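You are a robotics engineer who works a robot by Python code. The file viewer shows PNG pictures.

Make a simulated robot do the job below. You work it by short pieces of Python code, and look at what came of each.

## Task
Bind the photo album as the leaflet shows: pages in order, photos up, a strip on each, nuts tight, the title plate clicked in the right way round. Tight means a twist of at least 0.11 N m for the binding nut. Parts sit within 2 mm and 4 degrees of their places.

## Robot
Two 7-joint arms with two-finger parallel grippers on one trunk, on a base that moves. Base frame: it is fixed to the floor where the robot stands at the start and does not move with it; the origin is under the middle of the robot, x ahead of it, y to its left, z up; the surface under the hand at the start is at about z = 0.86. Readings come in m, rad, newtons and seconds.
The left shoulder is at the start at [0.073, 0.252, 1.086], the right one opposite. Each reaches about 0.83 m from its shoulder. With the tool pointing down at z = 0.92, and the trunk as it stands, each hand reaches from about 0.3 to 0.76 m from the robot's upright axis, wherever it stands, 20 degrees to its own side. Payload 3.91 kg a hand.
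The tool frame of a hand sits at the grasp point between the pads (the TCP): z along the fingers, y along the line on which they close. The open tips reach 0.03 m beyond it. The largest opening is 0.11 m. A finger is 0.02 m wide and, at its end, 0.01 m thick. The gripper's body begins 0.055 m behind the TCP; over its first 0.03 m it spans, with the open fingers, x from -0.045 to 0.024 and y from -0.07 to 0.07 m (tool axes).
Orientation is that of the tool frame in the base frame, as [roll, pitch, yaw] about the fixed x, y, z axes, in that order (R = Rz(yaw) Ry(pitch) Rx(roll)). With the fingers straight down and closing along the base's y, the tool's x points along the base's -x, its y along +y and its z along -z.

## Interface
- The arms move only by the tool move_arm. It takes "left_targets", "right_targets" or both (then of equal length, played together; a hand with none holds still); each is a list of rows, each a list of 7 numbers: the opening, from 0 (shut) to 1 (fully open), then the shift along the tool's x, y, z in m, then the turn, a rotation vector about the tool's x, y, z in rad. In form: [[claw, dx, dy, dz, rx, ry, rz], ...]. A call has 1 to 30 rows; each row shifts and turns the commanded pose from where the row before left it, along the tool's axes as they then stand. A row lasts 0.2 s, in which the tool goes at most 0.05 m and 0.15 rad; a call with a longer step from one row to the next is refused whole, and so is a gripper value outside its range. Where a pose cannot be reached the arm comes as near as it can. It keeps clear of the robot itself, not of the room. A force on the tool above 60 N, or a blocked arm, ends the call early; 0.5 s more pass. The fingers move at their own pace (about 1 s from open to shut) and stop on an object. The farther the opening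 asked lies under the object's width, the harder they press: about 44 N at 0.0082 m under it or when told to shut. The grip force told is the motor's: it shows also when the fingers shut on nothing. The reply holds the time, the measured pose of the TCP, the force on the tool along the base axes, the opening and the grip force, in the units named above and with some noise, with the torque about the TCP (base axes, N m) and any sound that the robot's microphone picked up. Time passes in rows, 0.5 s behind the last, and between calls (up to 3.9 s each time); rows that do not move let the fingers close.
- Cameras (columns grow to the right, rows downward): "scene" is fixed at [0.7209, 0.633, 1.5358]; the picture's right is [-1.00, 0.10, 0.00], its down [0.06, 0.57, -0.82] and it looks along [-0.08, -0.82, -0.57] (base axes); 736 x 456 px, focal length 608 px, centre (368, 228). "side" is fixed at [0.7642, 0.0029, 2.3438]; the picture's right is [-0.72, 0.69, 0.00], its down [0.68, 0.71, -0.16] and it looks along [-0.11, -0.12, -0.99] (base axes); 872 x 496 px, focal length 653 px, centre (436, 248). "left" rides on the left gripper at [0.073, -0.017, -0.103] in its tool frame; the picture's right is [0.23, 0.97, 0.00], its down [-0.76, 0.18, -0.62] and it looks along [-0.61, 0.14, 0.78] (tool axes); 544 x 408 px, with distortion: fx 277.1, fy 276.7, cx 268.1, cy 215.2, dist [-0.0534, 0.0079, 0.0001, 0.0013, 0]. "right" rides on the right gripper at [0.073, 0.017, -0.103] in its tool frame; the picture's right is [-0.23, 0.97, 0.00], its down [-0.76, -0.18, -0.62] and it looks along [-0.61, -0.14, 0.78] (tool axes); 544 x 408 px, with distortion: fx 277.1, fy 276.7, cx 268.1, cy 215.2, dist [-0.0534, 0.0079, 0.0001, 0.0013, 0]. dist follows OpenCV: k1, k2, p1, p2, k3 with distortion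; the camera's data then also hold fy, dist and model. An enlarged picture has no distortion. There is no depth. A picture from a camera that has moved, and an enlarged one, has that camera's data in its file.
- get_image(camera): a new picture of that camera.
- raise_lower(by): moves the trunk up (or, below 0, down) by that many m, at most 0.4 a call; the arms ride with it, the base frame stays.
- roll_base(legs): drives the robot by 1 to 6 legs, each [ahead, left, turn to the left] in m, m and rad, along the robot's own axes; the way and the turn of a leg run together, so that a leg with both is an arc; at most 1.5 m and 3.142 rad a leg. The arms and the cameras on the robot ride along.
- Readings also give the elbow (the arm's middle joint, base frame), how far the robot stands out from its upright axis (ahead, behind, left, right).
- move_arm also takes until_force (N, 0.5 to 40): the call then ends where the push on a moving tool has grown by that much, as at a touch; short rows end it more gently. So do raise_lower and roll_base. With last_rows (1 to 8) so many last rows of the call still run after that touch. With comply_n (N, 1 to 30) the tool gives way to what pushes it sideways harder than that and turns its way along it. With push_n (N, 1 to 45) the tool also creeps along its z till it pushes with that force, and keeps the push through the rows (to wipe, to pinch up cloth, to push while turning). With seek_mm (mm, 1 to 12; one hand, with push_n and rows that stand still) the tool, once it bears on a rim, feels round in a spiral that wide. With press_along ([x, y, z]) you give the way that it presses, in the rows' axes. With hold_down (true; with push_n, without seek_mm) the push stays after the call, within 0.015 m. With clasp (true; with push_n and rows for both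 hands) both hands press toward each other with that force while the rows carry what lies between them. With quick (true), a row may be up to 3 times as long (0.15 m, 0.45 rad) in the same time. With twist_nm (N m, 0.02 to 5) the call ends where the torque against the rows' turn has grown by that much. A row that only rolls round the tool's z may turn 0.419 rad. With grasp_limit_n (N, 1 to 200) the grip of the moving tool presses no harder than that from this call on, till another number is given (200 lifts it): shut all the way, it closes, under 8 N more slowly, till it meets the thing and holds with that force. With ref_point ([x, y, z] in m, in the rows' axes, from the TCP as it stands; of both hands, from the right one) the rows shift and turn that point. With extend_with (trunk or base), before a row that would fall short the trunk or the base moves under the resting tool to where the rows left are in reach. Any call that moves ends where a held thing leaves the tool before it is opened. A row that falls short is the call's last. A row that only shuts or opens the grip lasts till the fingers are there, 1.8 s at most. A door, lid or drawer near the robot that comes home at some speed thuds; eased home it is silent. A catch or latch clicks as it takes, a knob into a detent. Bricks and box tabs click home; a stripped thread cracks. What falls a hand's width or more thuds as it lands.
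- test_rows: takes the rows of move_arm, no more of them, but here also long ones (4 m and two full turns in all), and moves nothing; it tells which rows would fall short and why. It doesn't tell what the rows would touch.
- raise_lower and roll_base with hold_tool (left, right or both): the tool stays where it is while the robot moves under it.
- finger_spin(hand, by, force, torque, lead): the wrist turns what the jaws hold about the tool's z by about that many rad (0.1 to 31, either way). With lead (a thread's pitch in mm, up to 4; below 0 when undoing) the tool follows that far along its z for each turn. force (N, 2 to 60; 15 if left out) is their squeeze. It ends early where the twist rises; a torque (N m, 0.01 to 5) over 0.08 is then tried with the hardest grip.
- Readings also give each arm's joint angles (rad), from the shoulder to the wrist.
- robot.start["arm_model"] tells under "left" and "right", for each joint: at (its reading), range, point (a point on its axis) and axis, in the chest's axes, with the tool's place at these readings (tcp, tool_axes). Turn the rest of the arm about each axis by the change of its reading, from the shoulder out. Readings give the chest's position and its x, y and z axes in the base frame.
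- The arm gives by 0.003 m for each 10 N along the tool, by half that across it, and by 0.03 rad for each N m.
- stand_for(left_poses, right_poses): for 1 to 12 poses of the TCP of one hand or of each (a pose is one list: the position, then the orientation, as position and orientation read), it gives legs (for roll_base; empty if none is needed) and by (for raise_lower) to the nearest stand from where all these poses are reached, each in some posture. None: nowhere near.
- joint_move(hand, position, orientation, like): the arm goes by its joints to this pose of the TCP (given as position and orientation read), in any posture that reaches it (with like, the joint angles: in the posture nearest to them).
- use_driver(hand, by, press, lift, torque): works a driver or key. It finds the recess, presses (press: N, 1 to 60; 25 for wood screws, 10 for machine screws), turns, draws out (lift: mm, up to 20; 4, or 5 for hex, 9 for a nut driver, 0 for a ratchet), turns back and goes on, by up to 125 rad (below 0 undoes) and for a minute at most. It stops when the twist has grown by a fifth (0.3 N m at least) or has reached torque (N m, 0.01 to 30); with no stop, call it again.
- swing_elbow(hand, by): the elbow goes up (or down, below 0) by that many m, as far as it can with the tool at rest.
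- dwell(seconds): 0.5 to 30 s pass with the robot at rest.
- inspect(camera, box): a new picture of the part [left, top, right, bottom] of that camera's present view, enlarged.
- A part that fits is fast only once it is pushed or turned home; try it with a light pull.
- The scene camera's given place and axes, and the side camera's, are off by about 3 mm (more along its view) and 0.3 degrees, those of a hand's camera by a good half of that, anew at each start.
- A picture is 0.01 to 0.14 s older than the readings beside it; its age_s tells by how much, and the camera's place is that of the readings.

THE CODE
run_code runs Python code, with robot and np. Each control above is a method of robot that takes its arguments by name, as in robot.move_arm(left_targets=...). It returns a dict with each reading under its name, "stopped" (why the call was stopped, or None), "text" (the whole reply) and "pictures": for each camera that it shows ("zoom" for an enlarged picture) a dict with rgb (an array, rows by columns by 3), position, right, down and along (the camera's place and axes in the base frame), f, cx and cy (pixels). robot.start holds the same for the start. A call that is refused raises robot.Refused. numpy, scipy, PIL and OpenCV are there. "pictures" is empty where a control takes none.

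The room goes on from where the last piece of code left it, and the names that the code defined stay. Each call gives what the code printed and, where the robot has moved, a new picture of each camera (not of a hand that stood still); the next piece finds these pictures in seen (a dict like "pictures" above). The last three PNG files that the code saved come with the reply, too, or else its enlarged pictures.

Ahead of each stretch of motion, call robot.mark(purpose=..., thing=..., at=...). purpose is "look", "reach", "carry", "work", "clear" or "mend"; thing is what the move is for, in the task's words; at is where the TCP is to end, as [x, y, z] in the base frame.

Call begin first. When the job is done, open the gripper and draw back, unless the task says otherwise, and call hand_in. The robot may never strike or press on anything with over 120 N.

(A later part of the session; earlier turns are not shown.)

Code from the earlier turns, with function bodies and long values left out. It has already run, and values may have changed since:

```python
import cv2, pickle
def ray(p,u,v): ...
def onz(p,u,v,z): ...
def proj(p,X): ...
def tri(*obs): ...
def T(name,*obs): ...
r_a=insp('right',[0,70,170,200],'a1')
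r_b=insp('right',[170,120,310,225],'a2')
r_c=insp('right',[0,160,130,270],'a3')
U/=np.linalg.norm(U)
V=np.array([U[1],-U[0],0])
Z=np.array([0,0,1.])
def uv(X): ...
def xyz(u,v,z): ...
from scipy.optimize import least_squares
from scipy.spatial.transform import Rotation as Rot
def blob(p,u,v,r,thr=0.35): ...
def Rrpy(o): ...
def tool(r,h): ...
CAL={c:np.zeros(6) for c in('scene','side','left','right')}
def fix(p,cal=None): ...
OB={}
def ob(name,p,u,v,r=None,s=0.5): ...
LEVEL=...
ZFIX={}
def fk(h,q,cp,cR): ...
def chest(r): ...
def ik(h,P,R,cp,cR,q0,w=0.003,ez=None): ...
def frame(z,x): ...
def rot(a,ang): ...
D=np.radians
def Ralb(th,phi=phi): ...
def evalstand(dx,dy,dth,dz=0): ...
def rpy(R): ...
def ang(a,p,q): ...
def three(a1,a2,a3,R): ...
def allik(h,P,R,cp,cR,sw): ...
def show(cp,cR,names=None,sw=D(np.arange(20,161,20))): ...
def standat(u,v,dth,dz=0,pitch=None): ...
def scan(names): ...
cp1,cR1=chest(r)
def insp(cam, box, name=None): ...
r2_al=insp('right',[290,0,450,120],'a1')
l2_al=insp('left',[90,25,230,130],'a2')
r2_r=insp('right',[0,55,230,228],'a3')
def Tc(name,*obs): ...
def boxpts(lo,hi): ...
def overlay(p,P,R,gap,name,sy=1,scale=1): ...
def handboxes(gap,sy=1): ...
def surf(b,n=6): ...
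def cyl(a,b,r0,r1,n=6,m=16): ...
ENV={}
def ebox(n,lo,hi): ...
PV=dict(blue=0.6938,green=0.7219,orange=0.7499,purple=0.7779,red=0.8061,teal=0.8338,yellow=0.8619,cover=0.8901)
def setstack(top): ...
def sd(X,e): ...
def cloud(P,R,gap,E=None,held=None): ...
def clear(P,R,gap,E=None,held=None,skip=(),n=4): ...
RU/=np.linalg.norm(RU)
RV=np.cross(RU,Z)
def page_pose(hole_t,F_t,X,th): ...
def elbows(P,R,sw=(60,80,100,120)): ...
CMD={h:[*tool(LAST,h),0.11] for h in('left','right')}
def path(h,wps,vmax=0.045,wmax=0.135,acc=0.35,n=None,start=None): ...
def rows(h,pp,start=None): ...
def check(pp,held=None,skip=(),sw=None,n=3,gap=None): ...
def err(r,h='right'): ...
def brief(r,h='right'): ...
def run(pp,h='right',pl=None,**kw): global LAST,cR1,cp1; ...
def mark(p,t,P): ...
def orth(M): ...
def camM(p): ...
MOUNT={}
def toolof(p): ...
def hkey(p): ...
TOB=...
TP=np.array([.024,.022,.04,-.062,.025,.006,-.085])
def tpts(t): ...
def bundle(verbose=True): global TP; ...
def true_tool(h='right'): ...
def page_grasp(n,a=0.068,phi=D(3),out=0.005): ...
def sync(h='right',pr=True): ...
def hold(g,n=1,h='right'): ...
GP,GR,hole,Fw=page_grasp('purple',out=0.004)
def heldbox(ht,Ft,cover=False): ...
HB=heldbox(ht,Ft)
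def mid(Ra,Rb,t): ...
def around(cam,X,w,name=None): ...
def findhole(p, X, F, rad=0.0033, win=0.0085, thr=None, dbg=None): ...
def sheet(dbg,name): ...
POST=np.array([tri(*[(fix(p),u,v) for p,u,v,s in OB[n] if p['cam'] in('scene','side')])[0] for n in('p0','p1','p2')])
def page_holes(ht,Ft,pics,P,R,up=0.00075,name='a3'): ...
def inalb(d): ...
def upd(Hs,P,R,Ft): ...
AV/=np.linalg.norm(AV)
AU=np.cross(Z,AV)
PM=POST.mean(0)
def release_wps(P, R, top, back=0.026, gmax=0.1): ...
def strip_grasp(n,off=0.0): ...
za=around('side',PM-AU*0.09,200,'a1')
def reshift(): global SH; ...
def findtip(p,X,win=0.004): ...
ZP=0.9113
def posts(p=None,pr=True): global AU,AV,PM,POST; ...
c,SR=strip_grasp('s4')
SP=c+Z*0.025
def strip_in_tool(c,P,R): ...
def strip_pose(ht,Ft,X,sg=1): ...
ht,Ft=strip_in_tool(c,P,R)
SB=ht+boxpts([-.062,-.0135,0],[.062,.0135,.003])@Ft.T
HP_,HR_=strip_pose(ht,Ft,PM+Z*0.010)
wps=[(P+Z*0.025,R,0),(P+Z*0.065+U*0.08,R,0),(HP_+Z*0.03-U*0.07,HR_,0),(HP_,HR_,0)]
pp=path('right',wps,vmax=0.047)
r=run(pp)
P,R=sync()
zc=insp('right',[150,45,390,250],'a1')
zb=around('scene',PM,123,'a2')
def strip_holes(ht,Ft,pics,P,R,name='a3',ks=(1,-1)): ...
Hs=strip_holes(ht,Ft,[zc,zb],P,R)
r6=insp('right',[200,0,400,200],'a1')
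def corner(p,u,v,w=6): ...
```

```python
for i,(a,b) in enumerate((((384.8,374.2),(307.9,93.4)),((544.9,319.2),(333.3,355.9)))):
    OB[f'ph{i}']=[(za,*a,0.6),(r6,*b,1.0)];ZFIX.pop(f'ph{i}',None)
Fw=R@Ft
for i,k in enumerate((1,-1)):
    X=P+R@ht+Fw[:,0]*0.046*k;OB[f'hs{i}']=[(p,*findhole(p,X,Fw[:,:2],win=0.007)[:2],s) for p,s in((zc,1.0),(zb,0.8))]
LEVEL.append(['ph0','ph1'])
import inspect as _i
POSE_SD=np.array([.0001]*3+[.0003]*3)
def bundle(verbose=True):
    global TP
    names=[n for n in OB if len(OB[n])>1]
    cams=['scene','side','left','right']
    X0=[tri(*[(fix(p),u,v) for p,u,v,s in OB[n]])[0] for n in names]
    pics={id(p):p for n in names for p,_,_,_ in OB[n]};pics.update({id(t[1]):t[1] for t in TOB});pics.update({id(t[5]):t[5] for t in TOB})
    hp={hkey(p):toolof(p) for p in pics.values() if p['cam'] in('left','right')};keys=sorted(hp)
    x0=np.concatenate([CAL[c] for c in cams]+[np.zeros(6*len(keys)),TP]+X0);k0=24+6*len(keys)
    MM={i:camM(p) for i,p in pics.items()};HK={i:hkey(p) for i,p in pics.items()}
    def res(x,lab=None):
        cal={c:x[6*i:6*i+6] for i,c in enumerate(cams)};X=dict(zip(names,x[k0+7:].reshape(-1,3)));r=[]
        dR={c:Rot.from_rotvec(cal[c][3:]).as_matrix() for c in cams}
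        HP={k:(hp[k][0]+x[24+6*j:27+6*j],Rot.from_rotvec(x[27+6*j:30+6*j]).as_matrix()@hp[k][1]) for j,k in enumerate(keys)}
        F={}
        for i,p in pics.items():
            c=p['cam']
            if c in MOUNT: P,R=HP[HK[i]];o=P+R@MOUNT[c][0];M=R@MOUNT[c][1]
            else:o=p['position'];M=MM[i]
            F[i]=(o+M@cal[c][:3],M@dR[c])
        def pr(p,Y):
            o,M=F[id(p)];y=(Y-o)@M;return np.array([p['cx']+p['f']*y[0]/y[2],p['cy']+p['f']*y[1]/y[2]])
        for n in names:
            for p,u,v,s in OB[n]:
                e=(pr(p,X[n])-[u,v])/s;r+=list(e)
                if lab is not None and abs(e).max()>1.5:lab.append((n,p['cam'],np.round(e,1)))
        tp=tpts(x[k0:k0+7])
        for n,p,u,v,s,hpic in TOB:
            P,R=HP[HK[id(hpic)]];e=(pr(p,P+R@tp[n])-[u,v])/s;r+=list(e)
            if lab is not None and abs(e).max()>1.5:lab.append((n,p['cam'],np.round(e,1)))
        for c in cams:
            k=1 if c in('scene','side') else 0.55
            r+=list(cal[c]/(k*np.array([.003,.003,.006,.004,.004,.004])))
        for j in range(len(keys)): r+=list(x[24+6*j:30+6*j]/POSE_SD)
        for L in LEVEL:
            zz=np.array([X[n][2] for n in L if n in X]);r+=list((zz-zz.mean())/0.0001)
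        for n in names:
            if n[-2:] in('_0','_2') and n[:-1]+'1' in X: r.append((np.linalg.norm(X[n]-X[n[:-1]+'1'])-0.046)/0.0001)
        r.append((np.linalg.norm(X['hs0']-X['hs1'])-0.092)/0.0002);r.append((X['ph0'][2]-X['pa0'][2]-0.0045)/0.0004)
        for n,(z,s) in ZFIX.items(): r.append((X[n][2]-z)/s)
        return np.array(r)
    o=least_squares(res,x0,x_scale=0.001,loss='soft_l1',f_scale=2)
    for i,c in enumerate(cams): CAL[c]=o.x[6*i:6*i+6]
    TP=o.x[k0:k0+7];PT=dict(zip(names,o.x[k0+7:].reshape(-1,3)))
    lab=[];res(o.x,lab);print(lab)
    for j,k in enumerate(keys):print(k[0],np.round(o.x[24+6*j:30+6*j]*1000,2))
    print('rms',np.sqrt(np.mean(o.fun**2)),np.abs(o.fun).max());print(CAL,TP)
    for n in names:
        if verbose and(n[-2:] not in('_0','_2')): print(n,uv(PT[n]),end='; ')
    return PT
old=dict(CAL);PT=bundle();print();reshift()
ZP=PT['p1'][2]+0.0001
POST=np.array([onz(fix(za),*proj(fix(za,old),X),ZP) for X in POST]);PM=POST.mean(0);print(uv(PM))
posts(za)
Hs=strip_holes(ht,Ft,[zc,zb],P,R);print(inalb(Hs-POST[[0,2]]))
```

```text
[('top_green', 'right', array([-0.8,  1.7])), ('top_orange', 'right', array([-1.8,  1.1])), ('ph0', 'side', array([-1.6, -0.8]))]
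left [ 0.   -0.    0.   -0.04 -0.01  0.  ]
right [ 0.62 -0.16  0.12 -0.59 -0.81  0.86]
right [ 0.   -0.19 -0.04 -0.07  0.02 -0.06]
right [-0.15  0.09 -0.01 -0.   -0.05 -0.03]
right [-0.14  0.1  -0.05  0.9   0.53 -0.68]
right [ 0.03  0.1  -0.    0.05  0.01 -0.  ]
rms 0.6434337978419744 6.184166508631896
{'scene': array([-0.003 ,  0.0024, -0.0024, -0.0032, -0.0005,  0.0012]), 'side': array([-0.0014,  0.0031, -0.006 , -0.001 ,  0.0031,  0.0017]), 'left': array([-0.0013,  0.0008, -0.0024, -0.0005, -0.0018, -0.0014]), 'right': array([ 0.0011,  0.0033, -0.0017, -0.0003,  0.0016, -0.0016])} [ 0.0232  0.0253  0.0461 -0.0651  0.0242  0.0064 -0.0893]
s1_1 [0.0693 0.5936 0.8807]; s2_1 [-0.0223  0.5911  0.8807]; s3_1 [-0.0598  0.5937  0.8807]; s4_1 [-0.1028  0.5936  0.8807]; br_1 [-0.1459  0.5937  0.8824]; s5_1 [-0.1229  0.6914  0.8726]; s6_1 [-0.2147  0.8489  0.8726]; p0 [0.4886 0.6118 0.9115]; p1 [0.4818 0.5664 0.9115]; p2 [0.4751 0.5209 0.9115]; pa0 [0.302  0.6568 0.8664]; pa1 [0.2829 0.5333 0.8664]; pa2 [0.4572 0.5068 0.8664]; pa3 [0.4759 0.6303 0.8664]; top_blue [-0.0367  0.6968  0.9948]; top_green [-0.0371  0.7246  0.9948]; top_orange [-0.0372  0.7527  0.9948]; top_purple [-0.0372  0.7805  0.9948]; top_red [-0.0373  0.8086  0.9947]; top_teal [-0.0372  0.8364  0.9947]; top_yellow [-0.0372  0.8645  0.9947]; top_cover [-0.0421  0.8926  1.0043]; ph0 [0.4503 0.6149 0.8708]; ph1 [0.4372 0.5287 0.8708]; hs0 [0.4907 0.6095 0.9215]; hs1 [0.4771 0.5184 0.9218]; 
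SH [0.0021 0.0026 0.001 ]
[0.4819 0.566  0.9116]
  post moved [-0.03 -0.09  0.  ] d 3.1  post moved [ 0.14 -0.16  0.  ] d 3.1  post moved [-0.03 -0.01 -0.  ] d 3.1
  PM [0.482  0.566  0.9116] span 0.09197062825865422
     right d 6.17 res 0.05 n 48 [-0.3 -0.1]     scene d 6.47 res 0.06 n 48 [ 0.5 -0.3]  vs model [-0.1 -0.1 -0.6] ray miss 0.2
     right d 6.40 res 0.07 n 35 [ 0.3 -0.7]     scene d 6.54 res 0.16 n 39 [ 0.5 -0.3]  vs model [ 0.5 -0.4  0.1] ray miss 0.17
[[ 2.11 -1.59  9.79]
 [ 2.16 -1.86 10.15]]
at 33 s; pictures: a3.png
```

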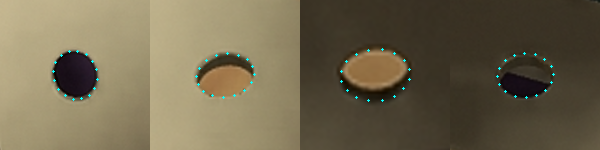

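```python
import re
for n in OB: OB[n]=[(p,u,v,s*(3 if (p is r_a or p is r_b or p is r_c or p is r2_al or p is r2_r or p is l2_al) else 1)) for p,u,v,s in OB[n]]
old=dict(CAL);PT=bundle();print();reshift()
ZP=PT['p1'][2]+0.0001
POST=np.array([onz(fix(za),*proj(fix(za,old),X),ZP) for X in POST]);PM=POST.mean(0);posts(za)
Hs=strip_holes(ht,Ft,[zc,zb],P,R);print(inalb(Hs-POST[[0,2]]))
```

```text
[('s6_0', 'right', array([-0.2, -1.6])), ('s6_1', 'right', array([-0.1, -1.5])), ('top_green', 'right', array([-0.7,  1.5])), ('top_orange', 'right', array([-1.7,  1. ]))]
left [ 0.   -0.01  0.   -0.03 -0.01  0.  ]
right [ 0.18 -0.05  0.07 -0.23 -0.43  0.36]
right [ 0.02 -0.16 -0.03 -0.06  0.01 -0.07]
right [-0.1   0.07 -0.01  0.01 -0.05 -0.03]
right [-0.08  0.04 -0.02  0.24  0.3  -0.25]
right [ 0.01  0.07  0.    0.04  0.01 -0.01]
rms 0.4969741551949544 1.8316290932277477
{'scene': array([-0.0031,  0.0021, -0.0023, -0.0033, -0.0005,  0.0013]), 'side': array([-0.0025,  0.0021, -0.0056, -0.0016,  0.0038,  0.0016]), 'left': array([-0.002 ,  0.0007, -0.0018, -0.0003, -0.0016, -0.0009]), 'right': array([ 0.0011,  0.003 , -0.0018, -0.002 ,  0.0021, -0.0026])} [ 0.0235  0.0253  0.0461 -0.0651  0.0244  0.0064 -0.0892]
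s1_1 [0.0692 0.5938 0.8809]; s2_1 [-0.0223  0.5912  0.8809]; s3_1 [-0.0597  0.5938  0.8809]; s4_1 [-0.1027  0.5938  0.8809]; br_1 [-0.1458  0.5938  0.8826]; s5_1 [-0.1228  0.6915  0.8728]; s6_1 [-0.2145  0.8488  0.8728]; p0 [0.4885 0.612  0.9116]; p1 [0.4817 0.5666 0.9116]; p2 [0.4749 0.5211 0.9116]; pa0 [0.3019 0.6568 0.8665]; pa1 [0.2829 0.5334 0.8665]; pa2 [0.4569 0.5072 0.8665]; pa3 [0.4754 0.6306 0.8665]; top_blue [-0.0369  0.697   0.9949]; top_green [-0.0372  0.7247  0.9949]; top_orange [-0.0373  0.7528  0.9949]; top_purple [-0.0373  0.7806  0.9949]; top_red [-0.0373  0.8086  0.9949]; top_teal [-0.0372  0.8365  0.9949]; top_yellow [-0.0373  0.8646  0.9949]; top_cover [-0.0421  0.8926  1.0045]; ph0 [0.4502 0.615  0.8709]; ph1 [0.437  0.5288 0.8708]; hs0 [0.4906 0.6097 0.9218]; hs1 [0.477  0.5186 0.9219]; 
SH [0.002  0.0027 0.0012]
  post moved [-0. -0.  0.] d 3.1  post moved [ 0. -0.  0.] d 3.1  post moved [ 0. -0.  0.] d 3.1
  PM [0.4817 0.5661 0.9117] span 0.09195696155004116
     right d 6.17 res 0.05 n 48 [-0.2  0.1]     scene d 6.47 res 0.06 n 48 [ 0.3 -0. ]  vs model [-0.1  0.1 -0.4] ray miss 0.14
     right d 6.44 res 0.06 n 34 [ 0.2 -0.6]     scene d 6.58 res 0.12 n 41 [ 0.3 -0. ]  vs model [ 0.3 -0.2  0.3] ray miss 0.13
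[[ 2.33 -1.58  9.95]
 [ 2.3  -1.85 10.23]]
at 33 s; pictures: a3.png
```

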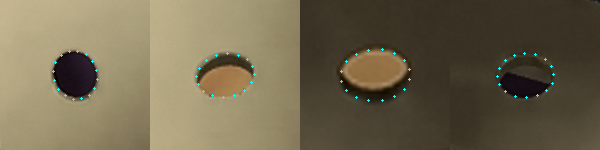

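```python
def strip_down(ht,Ft,top,sg=1,tip=0.0022):
    T1=strip_pose(ht,Ft,PM+Z*0.005,sg);T2=(T1[0].copy(),T1[1]);T2[0][2]=top+tip+0.0295
    return path('right',[(*T1,0),(T1[0]-Z*0.008,T1[1],0),(*T2,0)],vmax=0.005,acc=0.6)
ht2,Ft2=upd(np.array([Hs[0],Hs.mean(0),Hs[1]]),P,R,Ft);print(ht2,Ft2)
pp=strip_down(ht2,Ft2,0.8709)
mark('carry','cream strip',pp[-1][0])
r=run(pp,until_force=5);P,R=sync()
zc=insp('right',[150,45,390,250],'a1');zb=around('scene',PM-Z*0.02,123,'a2')
```

```text
[ 0.0011 -0.0001  0.0244] [[ 1.     -0.0053 -0.0074]
 [ 0.0053  1.     -0.    ]
 [ 0.0074 -0.      1.    ]]
t 35.4 uvz [0.4791 0.5668 0.9008] err mm [-2.2  1.9 -1.8] rot [-0.0014 -0.0054 -0.0014] F [0.2, 1.3, 0.0] T [0.04, 0.0, -0.04] gap 0.0259 44.3 
   q [1.63, -0.188, -1.831, 0.958, -1.583, 1.293, 1.473] elbow [0.185 0.55  1.178] chest z 1.2422 stopped None
   >> right joints allow a turn about the tool's z of: [1.571, -4.363]
   true-cmd mm [-0.5  2.3  0.4] [-0.0003 -0.0063 -0.0004]
at 35 s; pictures: scene, right, side, a1.png, a2.png
```

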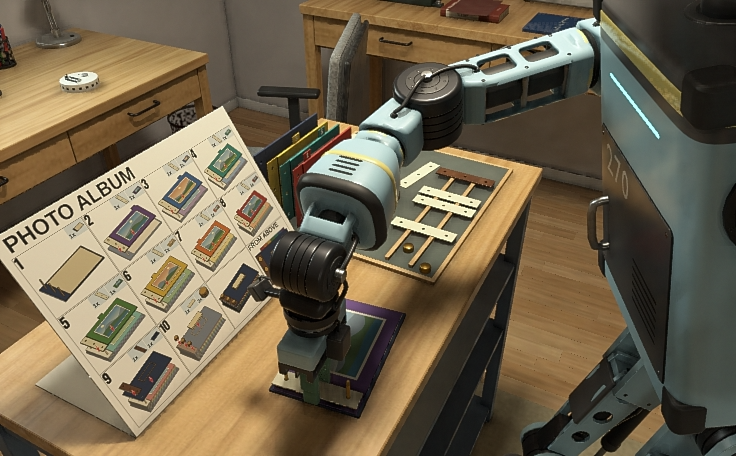

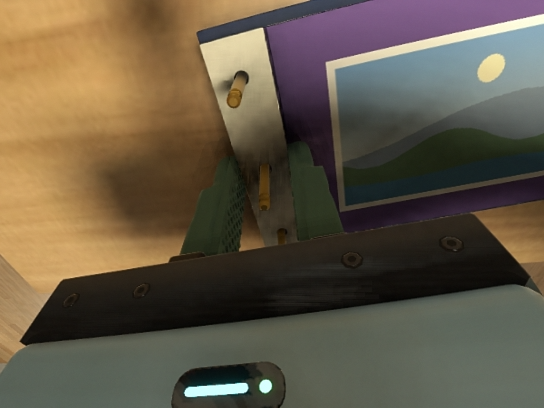

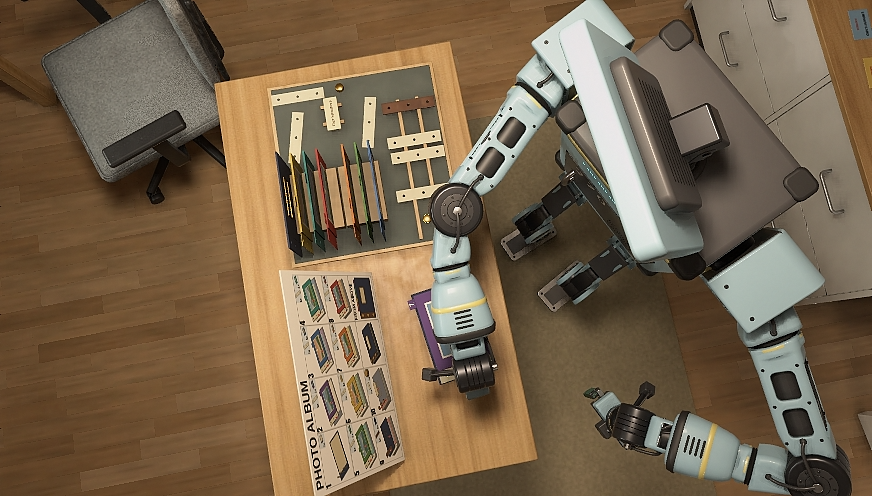

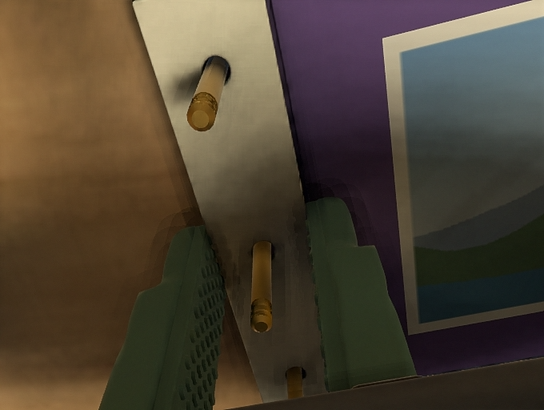

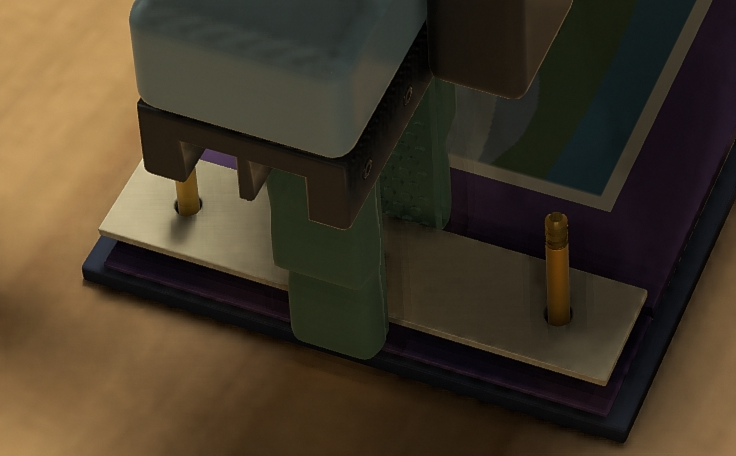

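```python
RACKSKIP=[(f,m) for f in('f1','f2','f1b','f2b') for m in PV]
def to_page(name,a=0.068,phi=D(3),go=True):
    global GP,GR,hole,Fw
    P,R=CMD['right'][:2];GP,GR,hole,Fw=page_grasp(name,a=a,phi=phi,out=0.004);v=uv(GP)[1]
    up=P.copy();up[2]=max(ZP+0.03+0.008,P[2]+0.02);z2=1.04 if v<0.73 else 1.07
    wps=[(up,R,0.036),(xyz(0.27,0.59,z2),mid(R,GR,0.3),0.03),(xyz(-0.01,0.5*(0.56+v),z2),mid(R,GR,0.78),0.02),(GP-RU*0.058+Z*0.055-V*0.008,mid(R,GR,0.98),0.015),(GP-RU*0.037+Z*0.008,GR,0.015)]
    pp=hold(0.036,1)+path('right',wps,vmax=0.047,wmax=0.14,start=(P,R,0.036))
    check(pp[3:],sw=105,n=6)
    if go:
        mark('reach',name+' page',GP);r=run(pp);sync()
    return pp
pp=to_page('blue',go=False);print(robot.test_rows(right_targets=rows('right',pp))['text'])
```

```text
17 rows [(11.4, ('f1', 'blue'), 16), (11.6, ('f2', 'blue'), 16), (13.3, ('f1', 'green'), 16), (28.0, ('wrist', 'rimR'), 16), (29.2, ('drv', 'br'), 16), (32.7, ('wrist', 'tray'), 16)]
right hand would fall short: row 11 (row 11: joint 4 at its end (1 is at the shoulder); short by 0.011 m and 0.035 rad; another posture of the arm reaches the last pose; with extend_with the robot looks for a place from which the rows are in reach)
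at 35 s; pictures: scene, side
```

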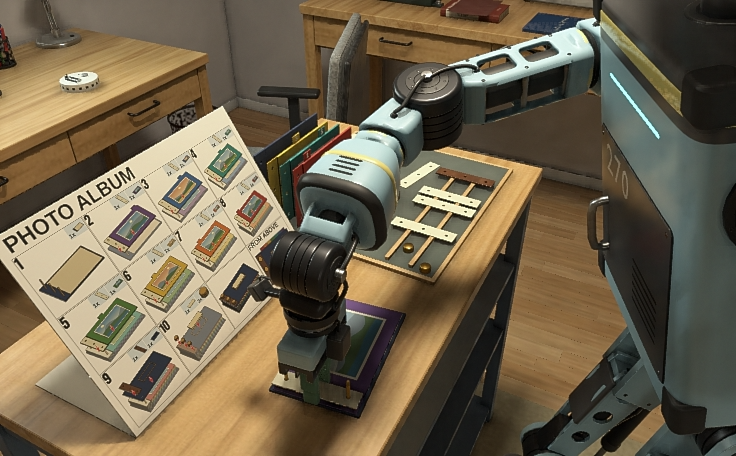

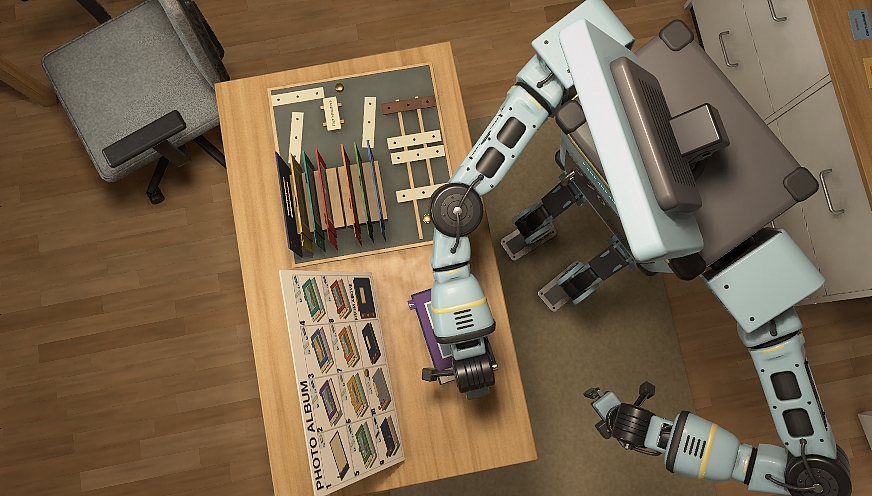

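```python
def reach_ok(pp):
    t=robot.test_rows(right_targets=rows('right',pp))['text']
    S=cp1+cR1@np.array([0.02,-0.252,0]);d=[np.linalg.norm(p-0.19*r[:,2]-S) for p,r,g in pp]
    print('  reach',round(min(d),3),round(max(d),3),t);return t.startswith('every row')
def to_page(name,a=0.068,phi=D(3)):
    global GP,GR,hole,Fw
    P,R=CMD['right'][:2];GP,GR,hole,Fw=page_grasp(name,a=a,phi=phi,out=0.004);v=uv(GP)[1]
    up=P.copy();up[2]=max(ZP+0.03+0.008,P[2]+0.02)
    wps=[(up,R,0.036),(xyz(0.29,0.63+0.15*(v-0.7),1.05),mid(R,GR,0.3),0.03),(xyz(0.0,0.69+0.7*(v-0.7),1.065),mid(R,GR,0.8),0.02),(GP-RU*0.056+Z*0.06,mid(R,GR,0.99),0.015),(GP-RU*0.038+Z*0.008,GR,0.015)]
    pp=hold(0.036,1)+path('right',wps,vmax=0.047,wmax=0.14,start=(P,R,0.036))
    check(pp[3:],sw=105,n=6)
    if reach_ok(pp):
        mark('reach',name+' page',GP);r=run(pp);sync();return True
to_page('blue')
za=around('side',PM,146,'a1');zb=around('scene',PM-Z*0.02,123,'a2');posts(za)
```

```text
17 rows [(12.4, ('f1', 'blue'), 16), (12.5, ('f2', 'blue'), 16), (14.1, ('f1', 'green'), 16), (28.4, ('wrist', 'rimR'), 16), (29.2, ('drv', 'br'), 16), (33.1, ('wrist', 'tray'), 16)]
  reach 0.31 0.597 every row is in reach
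t 40.8 uvz [-0.0804  0.6939  0.9407] err mm [-1.1 -2.5 -4.5] rot [-0.0026  0.0026 -0.0064] F [-1.2, -0.2, 0.9] T [-0.02, -0.01, -0.03] gap 0.0148 0.0 
   q [1.576, 1.407, -2.328, 1.37, 0.469, 1.349, -2.557] elbow [-0.297  0.51   1.199] chest z 1.2417 stopped None
   >> right joints allow a turn about the tool's z of: [5.585, -0.349]
   true-cmd mm [-0.3 -1.5 -4.7] [-0.0038  0.0036 -0.0063]
  post moved [-1.24  0.86  0.  ] d 3.2  post moved [-1.34  0.93  0.  ] d 3.1  post moved [-1.2   0.77  0.  ] d 3.0
  PM [0.4806 0.5672 0.9117] span 0.09204361252808846
at 41 s; pictures: scene, right, side, a1.png, a2.png
```

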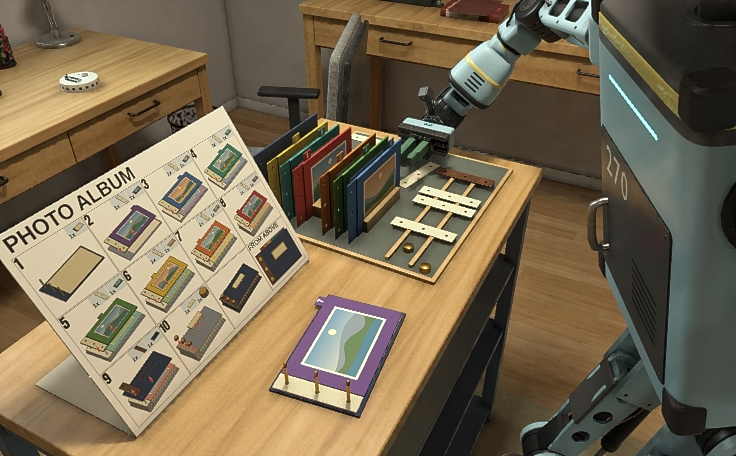

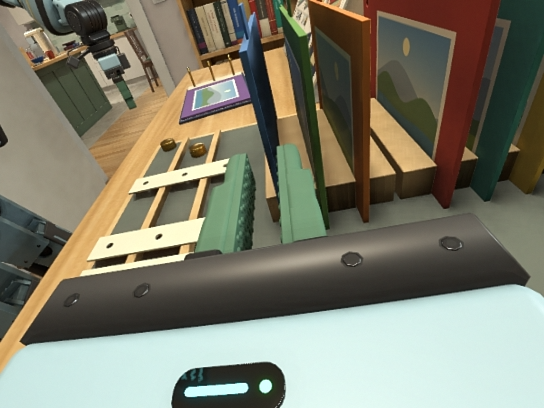

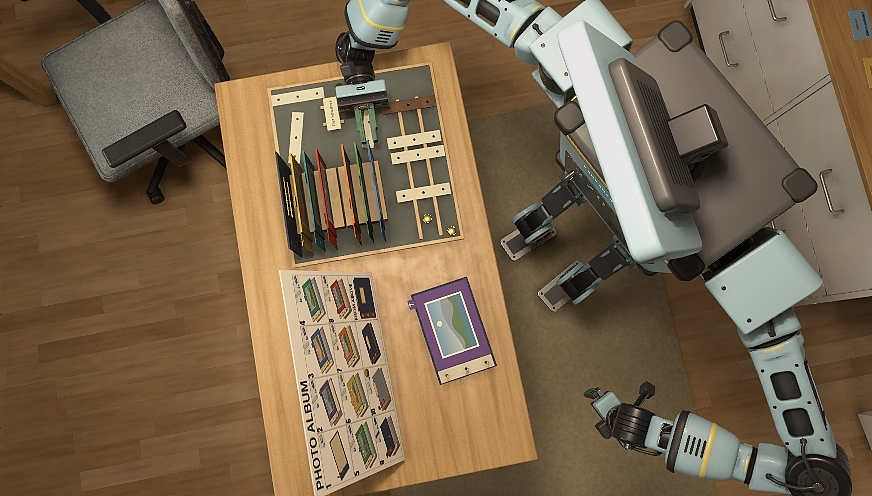

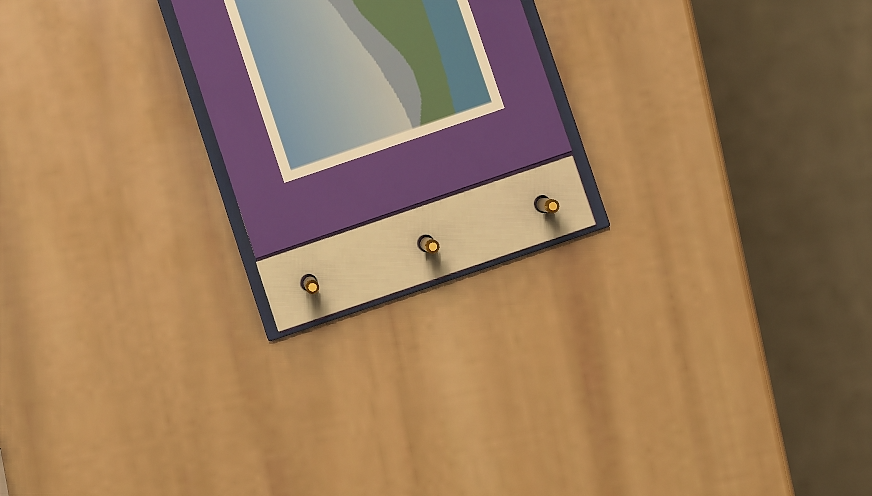

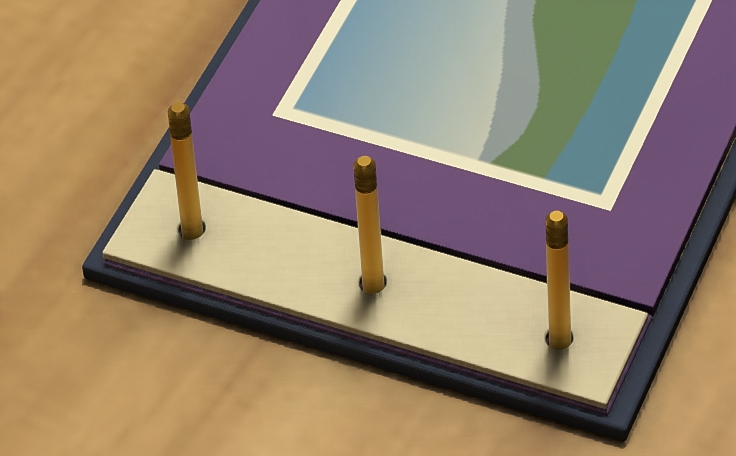

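```python
TOP=0.8665+0.0045
def env_album():
    setstack_(TOP);c=PM.copy();c[2]=ZP-0.025;ENV['posts']=(c,np.stack([AU,AV,Z],1),np.array([.0025,.0485,.025]))
def setstack_(top):
    c=PM-AU*0.09;c[2]=(0.86+top)/2;ENV['album']=(c,np.stack([AU,AV,Z],1),np.array([.105,.067,(top-.86)/2]))
def grip_page(name):
    global ht,Ft,HB
    pp=path('right',[(GP-RU*0.02,GR,0.015),(GP,GR,0.015)],vmax=0.016,acc=0.5)
    mark('reach',name+' page',GP);r=run(pp);P,R=sync()
    if r['stopped'] or abs((P-GP)@RV)>0.002: print('not lined up');return False
    r=run(hold(0.0));P,R=sync()
    ht=R.T@(hole-P);ht[1]=0.0 if name=='cover' else 0.0015;Ft=R.T@Fw;Ft=frame([Ft[0,2],0,Ft[2,2]],[1,0,0]);HB=heldbox(ht,Ft,name=='cover')
    return 0.002<r['right_finger_gap']<0.005
def carry_page(name,th,h=0.011):
    global Hs,za,zb,ht,Ft
    env_album();P,R=CMD['right'][:2];v=uv(P)[1]
    HP_,HR_=page_pose(ht,Ft,PM+Z*h,D(th));del ENV[name]
    if name=='blue': wps=[(P+Z*0.045,R,0),(P+Z*0.085-V*0.03+U*0.03,mid(R,HR_,0.08),0),(xyz(0.15,0.615,1.06),mid(R,HR_,0.6),0)]
    else: wps=[(P+Z*0.05,R,0),(P+Z*0.15,R,0),(xyz(0.07,0.655+0.4*(v-0.78),1.115),mid(R,HR_,0.4),0)]
    wps+=[(HP_+Z*0.06-U*0.012,mid(R,HR_,0.97),0),(HP_+Z*0.02,HR_,0),(HP_,HR_,0)]
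    pp=path('right',wps,vmax=0.042)
    check(pp,held=HB,skip=[('held','rack'),('held','tray'),('held','rimL'),('held','table')]+RACKSKIP,sw=100,n=7,gap=0.004)
    return pp
def fly_page(name,pp):
    global Hs,za,zb,ht,Ft
    mark('carry',name+' page' if name!='cover' else 'cover',pp[-1][0]);r=run(pp);look_page()
def look_page(up=0.00075):
    global Hs,za,zb,ht,Ft
    P,R=sync()
    za=around('side',PM,146,'a1');zb=around('scene',PM,123,'a2')
    Hs=page_holes(ht,Ft,[za,zb],P,R,up=up);print(inalb(Hs-POST));ht,Ft=upd(Hs,P,R,Ft)
if grip_page('blue'):
    pp=carry_page('blue',13);ok=reach_ok(pp)
```

```text
t 42.1 uvz [-0.0415  0.6958  0.9385] err mm [-0.2 -0.7  1.3] rot [ 0.0067 -0.      0.0025] F [-0.4, 0.7, 0.3] T [-0.02, 0.0, 0.04] gap 0.0148 0.0 
   q [1.398, 1.391, -2.082, 1.435, 0.424, 1.236, -2.52] elbow [-0.294  0.515  1.192] chest z 1.2404 stopped None
   >> right joints allow a turn about the tool's z of: [5.585, -0.524]
   true-cmd mm [0.1 0.4 1.5] [ 0.0056 -0.0003  0.0026]
t 42.6 uvz [-0.0414  0.6961  0.9387] err mm [-0.2 -0.8  0. ] rot [0.0002 0.0012 0.0029] F [1.3, -0.5, 0.0] T [-0.03, 0.01, -0.02] gap 0.0033 43.9 
   q [1.4, 1.391, -2.082, 1.435, 0.424, 1.236, -2.522] elbow [-0.294  0.515  1.192] chest z 1.2404 stopped None
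   >> right joints allow a turn about the tool's z of: [5.585, -0.524]
   true-cmd mm [0.1 0.2 0.1] [-0.001   0.0001 -0.0007]
17 rows [(12.2, ('held', 'posts'), 16), (18.4, ('cam', 'green'), 14), (21.3, ('body', 'green'), 3), (22.0, ('held', 'green'), 0), (29.4, ('wrist', 'green'), 16), (34.1, ('wrist', 'rimR'), 0), (36.5, ('fore', 'green'), 16)]
  reach 0.352 0.514 every row is in reach
at 43 s; pictures: scene, right, side
```

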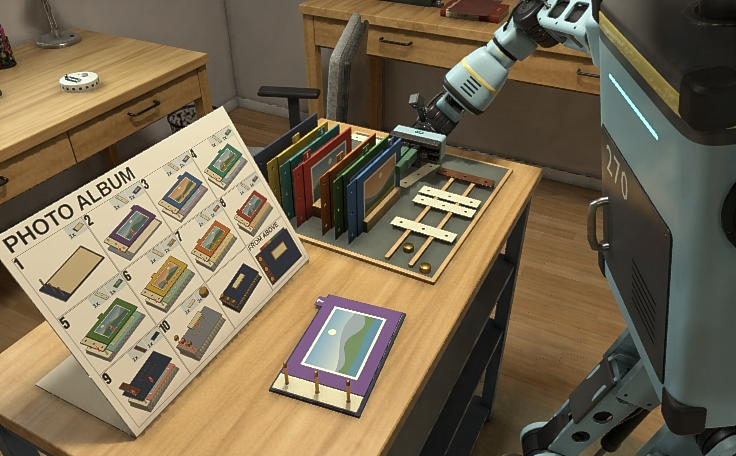

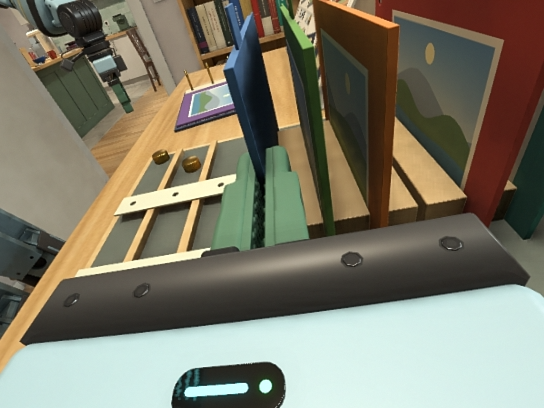

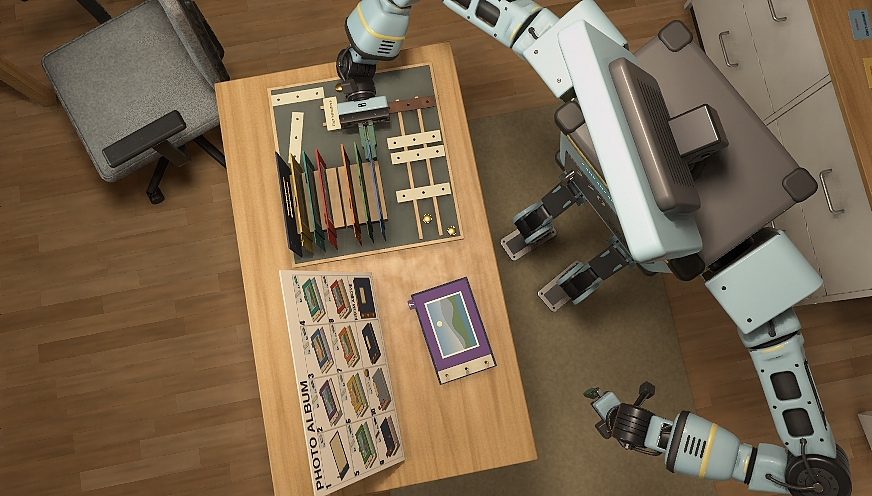

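```python
fly_page('blue',pp)
```

```text
t 46.5 uvz [0.2911 0.5997 0.9679] err mm [-2.7 -1.9 -0.2] rot [-0.0033 -0.002  -0.0019] F [0.2, 0.0, -1.3] T [-0.07, 0.0, 0.03] gap 0.0033 43.8 
   q [1.419, 0.915, -1.798, 1.887, 0.25, 0.284, -0.73] elbow [-0.164  0.6    1.144] chest z 1.2403 stopped None
   >> right joints allow a turn about the tool's z of: [4.538, -3.491]
   true-cmd mm [-2.6 -0.6  0.3] [-0.0042 -0.0015 -0.0009]
     side d 6.37 res 0.07 n 48     scene d 6.54 res 0.04 n 48  vs model [ 0.5 -1.1  1.3] ray miss 0.01
     side d 6.39 res 0.06 n 48     scene d 6.44 res 0.04 n 48  vs model [ 0.6 -1.2  1.5] ray miss 0.02
     side d 6.33 res 0.04 n 48     scene d 6.41 res 0.05 n 48  vs model [ 0.6 -1.2  1.5] ray miss 0.04
[[-1.85 -1.65 12.36]
 [-1.81 -1.72 12.31]
 [-1.71 -1.66 12.19]]
at 46 s; pictures: scene, right, side, a1.png, a2.png, a3.png
```

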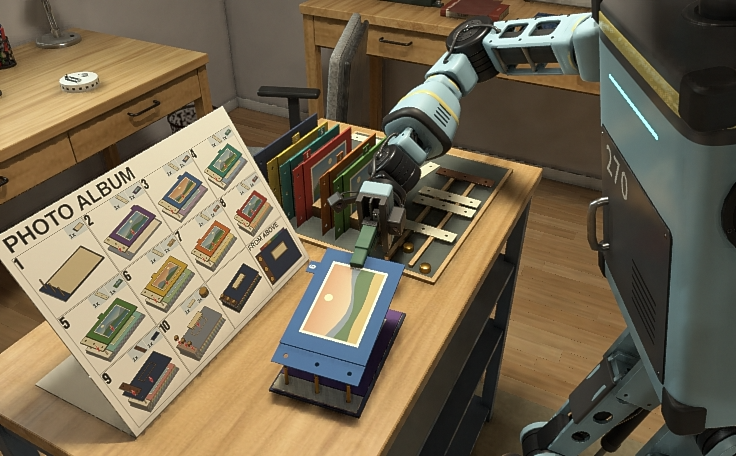

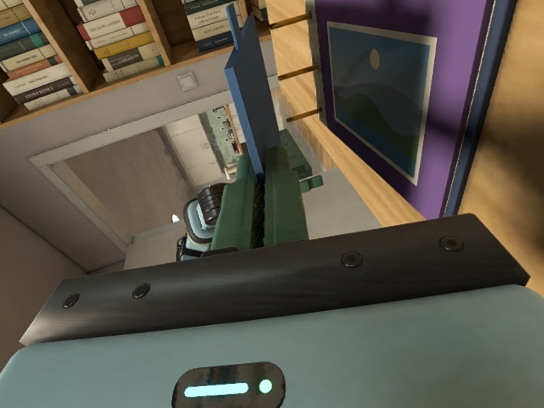

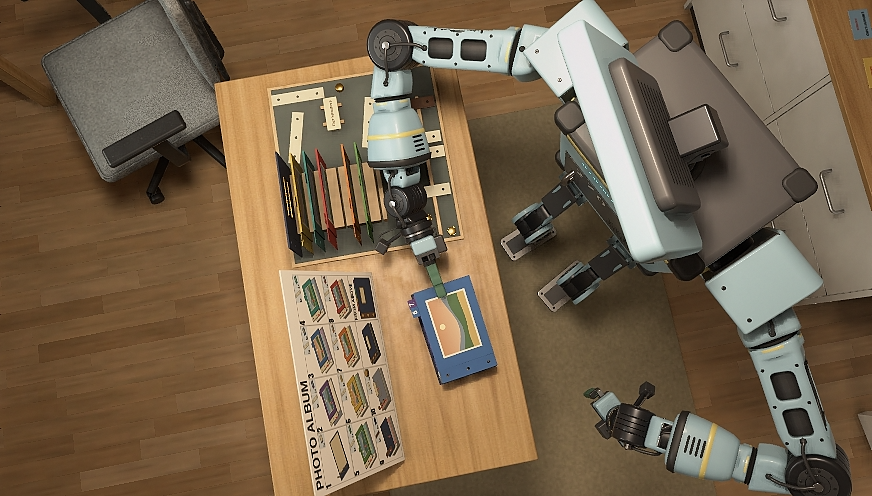

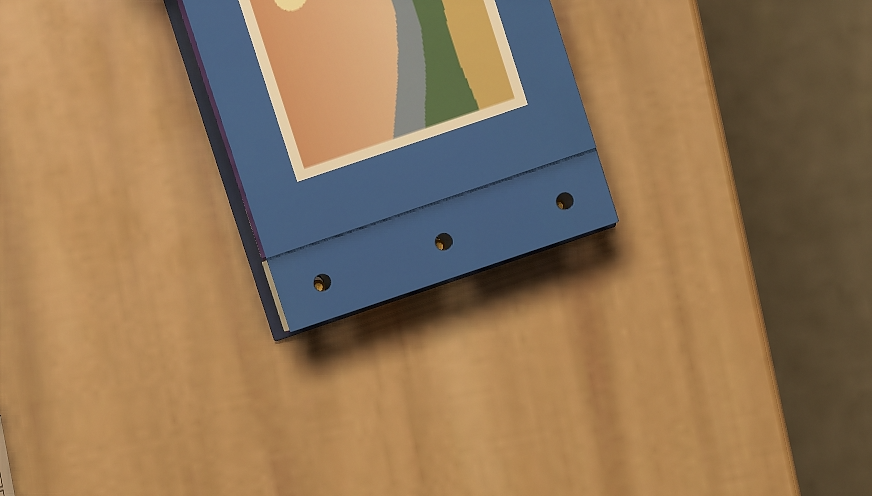

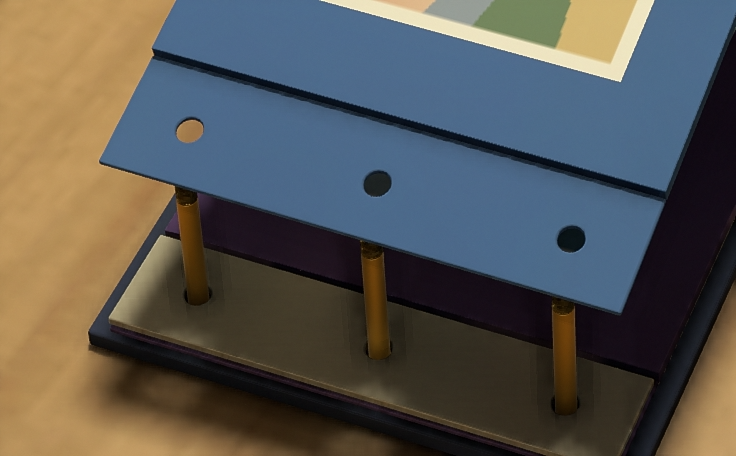

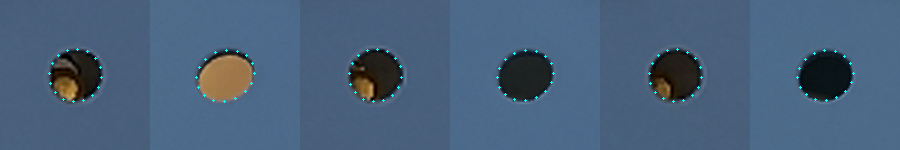

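```python
def thread_page(name,th,up=0.00075,h1=0.004,end=0.007):
    global za,zb
    label=name+' page' if name!='cover' else 'cover'
    X=PM.copy();X[2]=TOP+end
    mark('carry',label,page_pose(ht,Ft,X,D(th))[0])
    if np.abs(inalb(Hs-POST)[:,:2]).max()>0.9:
        r=run(path('right',[(*page_pose(ht,Ft,PM+Z*h1,D(th)),0)],vmax=0.006,acc=0.6));look_page(up)
        if np.abs(inalb(Hs-POST)[:,:2]).max()>1.5: print('still off');return False
    pp=path('right',[(*page_pose(ht,Ft,PM+Z*(h1-0.003),D(th)),0),(*page_pose(ht,Ft,X,D(th)),0)],vmax=0.005,acc=0.6)
    check(pp,sw=100,gap=0.004,n=4)
    r=run(pp,until_force=5);P,R=sync()
    za=around('side',PM,146,'a1');zb=around('scene',PM-Z*0.015,123,'a2');return not r['stopped']
thread_page('blue',13)
```

```text
t 47.5 uvz [0.2933 0.6015 0.9605] err mm [ 0.  -1.3  0.9] rot [ 0.0022  0.0052 -0.0038] F [0.6, -0.5, 0.0] T [-0.08, 0.02, -0.02] gap 0.0033 44.3 
   q [1.414, 0.894, -1.819, 1.852, 0.319, 0.309, -0.801] elbow [-0.158  0.602  1.143] chest z 1.2408 stopped None
   >> right joints allow a turn about the tool's z of: [4.538, -3.491]
   true-cmd mm [ 0.6 -1.   0.2] [ 0.0015  0.0013 -0.0018]
     side d 6.26 res 0.02 n 48     scene d 6.52 res 0.04 n 48  vs model [-0.1  0.8 -0.1] ray miss 0.05
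     side d 6.28 res 0.02 n 48     scene d 6.44 res 0.05 n 48  vs model [-0.2  0.8 -0.1] ray miss 0.0
     side d 6.26 res 0.02 n 48     scene d 6.41 res 0.06 n 48  vs model [-0.3  0.8 -0.1] ray miss 0.03
[[0.54 0.14 4.35]
 [0.53 0.07 4.43]
 [0.58 0.13 4.46]]
9 rows [(13.5, ('body', 'rails'), 8), (14.5, ('body', 'rimL'), 8), (18.4, ('body', 'table'), 8), (18.9, ('body', 'tray'), 8)]
t 49.7 uvz [0.2934 0.6009 0.9213] err mm [-0.  -0.9 -0.7] rot [ 0.0021  0.0052 -0.0023] F [0.4, 0.1, -0.3] T [-0.07, 0.0, 0.01] gap 0.0033 43.8 
   q [1.312, 0.855, -1.784, 1.763, 0.305, 0.353, -0.855] elbow [-0.152  0.596  1.117] chest z 1.2405 stopped None
   >> right joints allow a turn about the tool's z of: [4.538, -3.316]
   true-cmd mm [-1.7 -0.3  0.3] [0.0022 0.0034 0.001 ]
at 50 s; pictures: scene, right, side, a3.png, a1.png, a2.png
```

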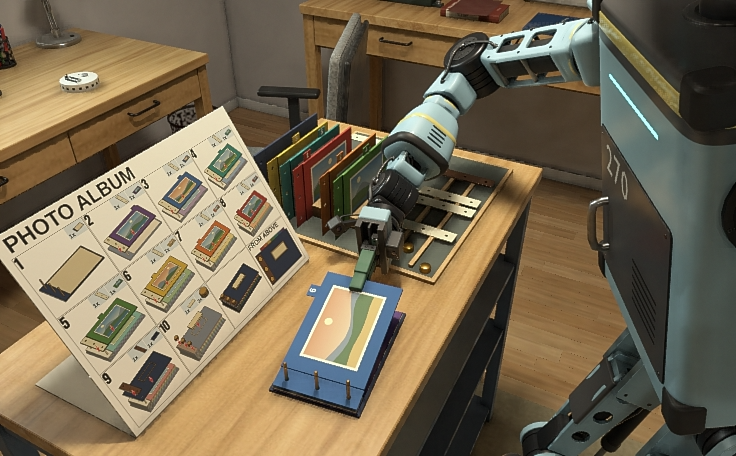

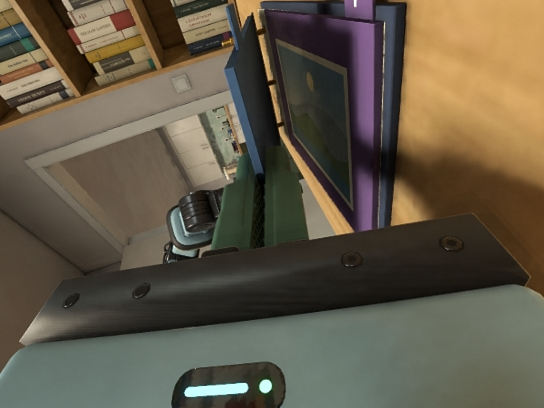

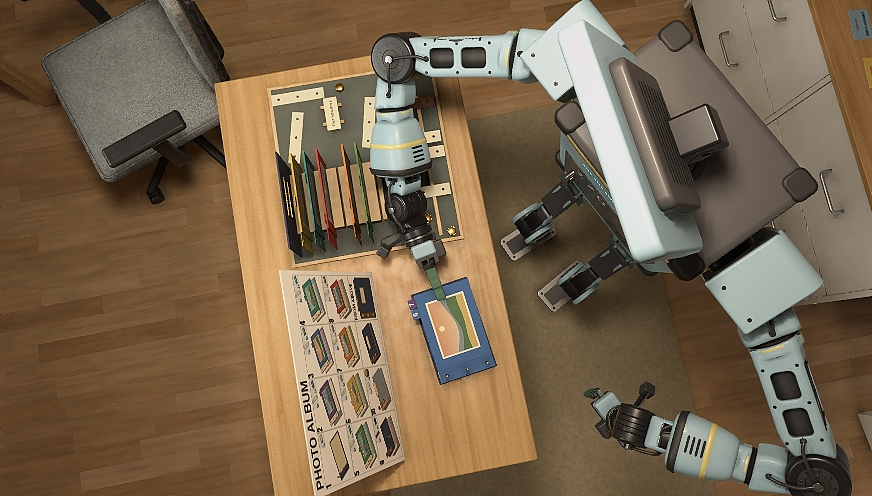

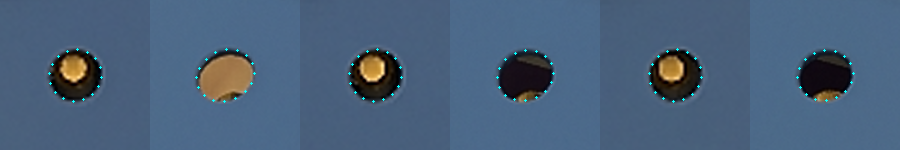

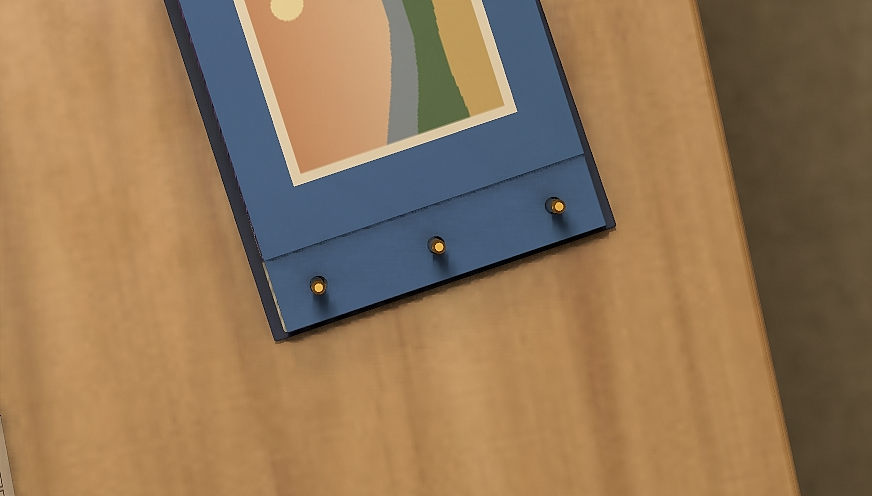

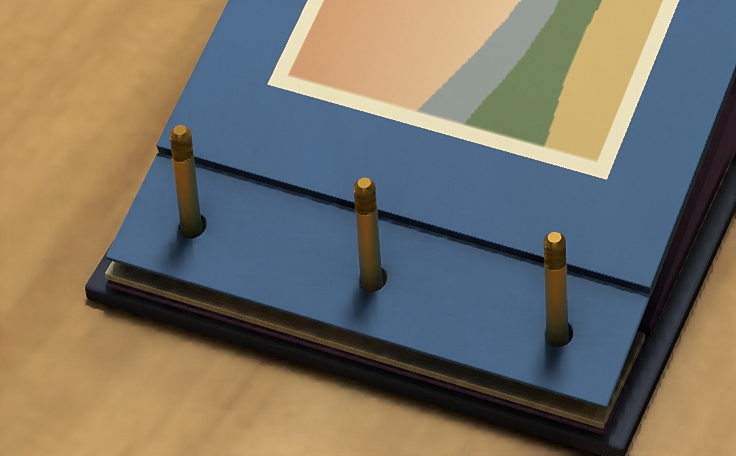

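```python
def release_to(name,SP,SR,gap,via=None):
    global TOP
    env_album();P,R=CMD['right'][:2];g,at=release_wps(P,R,TOP)
    wps=[at(-AU*0.004+Z*0.001,10),at(-AU*0.016+Z*0.002,22),at(-AU*0.028+Z*0.007,32),at(-AU*0.040+Z*0.045,48)]
    R4=wps[-1][1]
    wps+=[(p,mid(R4,SR,t),0.5*(g+gap)) for p,t in(via or [])]
    wps+=[(SP+Z*0.025+U*0.006,SR,gap),(SP,SR,gap)]
    pp=hold(g,3)+path('right',wps,vmax=0.042,start=(P,R,g))
    print('g',g);check(pp,sw=100,n=8)
    if reach_ok(pp):
        mark('clear',name,SP);r=run(pp);sync();TOP+=0.0045;return True
c,SR=strip_grasp('s1')
release_to('blue page',c+Z*0.041,SR,0.036)
za=around('side',PM,146,'a1');posts(za);zb=around('scene',PM-AU*0.09-Z*0.03,200,'a2')
```

```text
g 0.06300000000000004
18 rows [(4.1, ('f1', 'album'), 0), (6.5, ('f1b', 'album'), 0), (12.7, ('f1', 's1'), 17), (12.9, ('body', 'rails'), 0), (12.9, ('f2', 's1'), 17), (13.7, ('body', 'rimL'), 0), (13.9, ('f1', 'table'), 0), (14.2, ('f1b', 'table'), 0)]
  reach 0.325 0.453 every row is in reach
t 56.2 uvz [0.0717 0.5933 0.921 ] err mm [ 2.4 -0.5 -0.9] rot [ 0.003  -0.0026 -0.0018] F [0.4, 0.1, -0.3] T [0.0, 0.0, -0.01] gap 0.0361 0.0 
   q [1.223, 1.134, -1.356, 2.248, -1.948, 1.478, 1.56] elbow [-0.229  0.565  1.152] chest z 1.2408 stopped None
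   >> right joints allow a turn about the tool's z of: [1.396, -4.538]
   true-cmd mm [ 2.6 -0.5 -0. ] [ 0.0042 -0.0023  0.002 ]
  post moved [ 0.17 -0.08  0.  ] d 3.1  post moved [ 0.13 -0.1   0.  ] d 3.1  post moved [0.17 0.02 0.  ] d 3.1
  PM [0.4807 0.5671 0.9117] span 0.0919507751785858
at 56 s; pictures: scene, right, side, a1.png, a2.png
```

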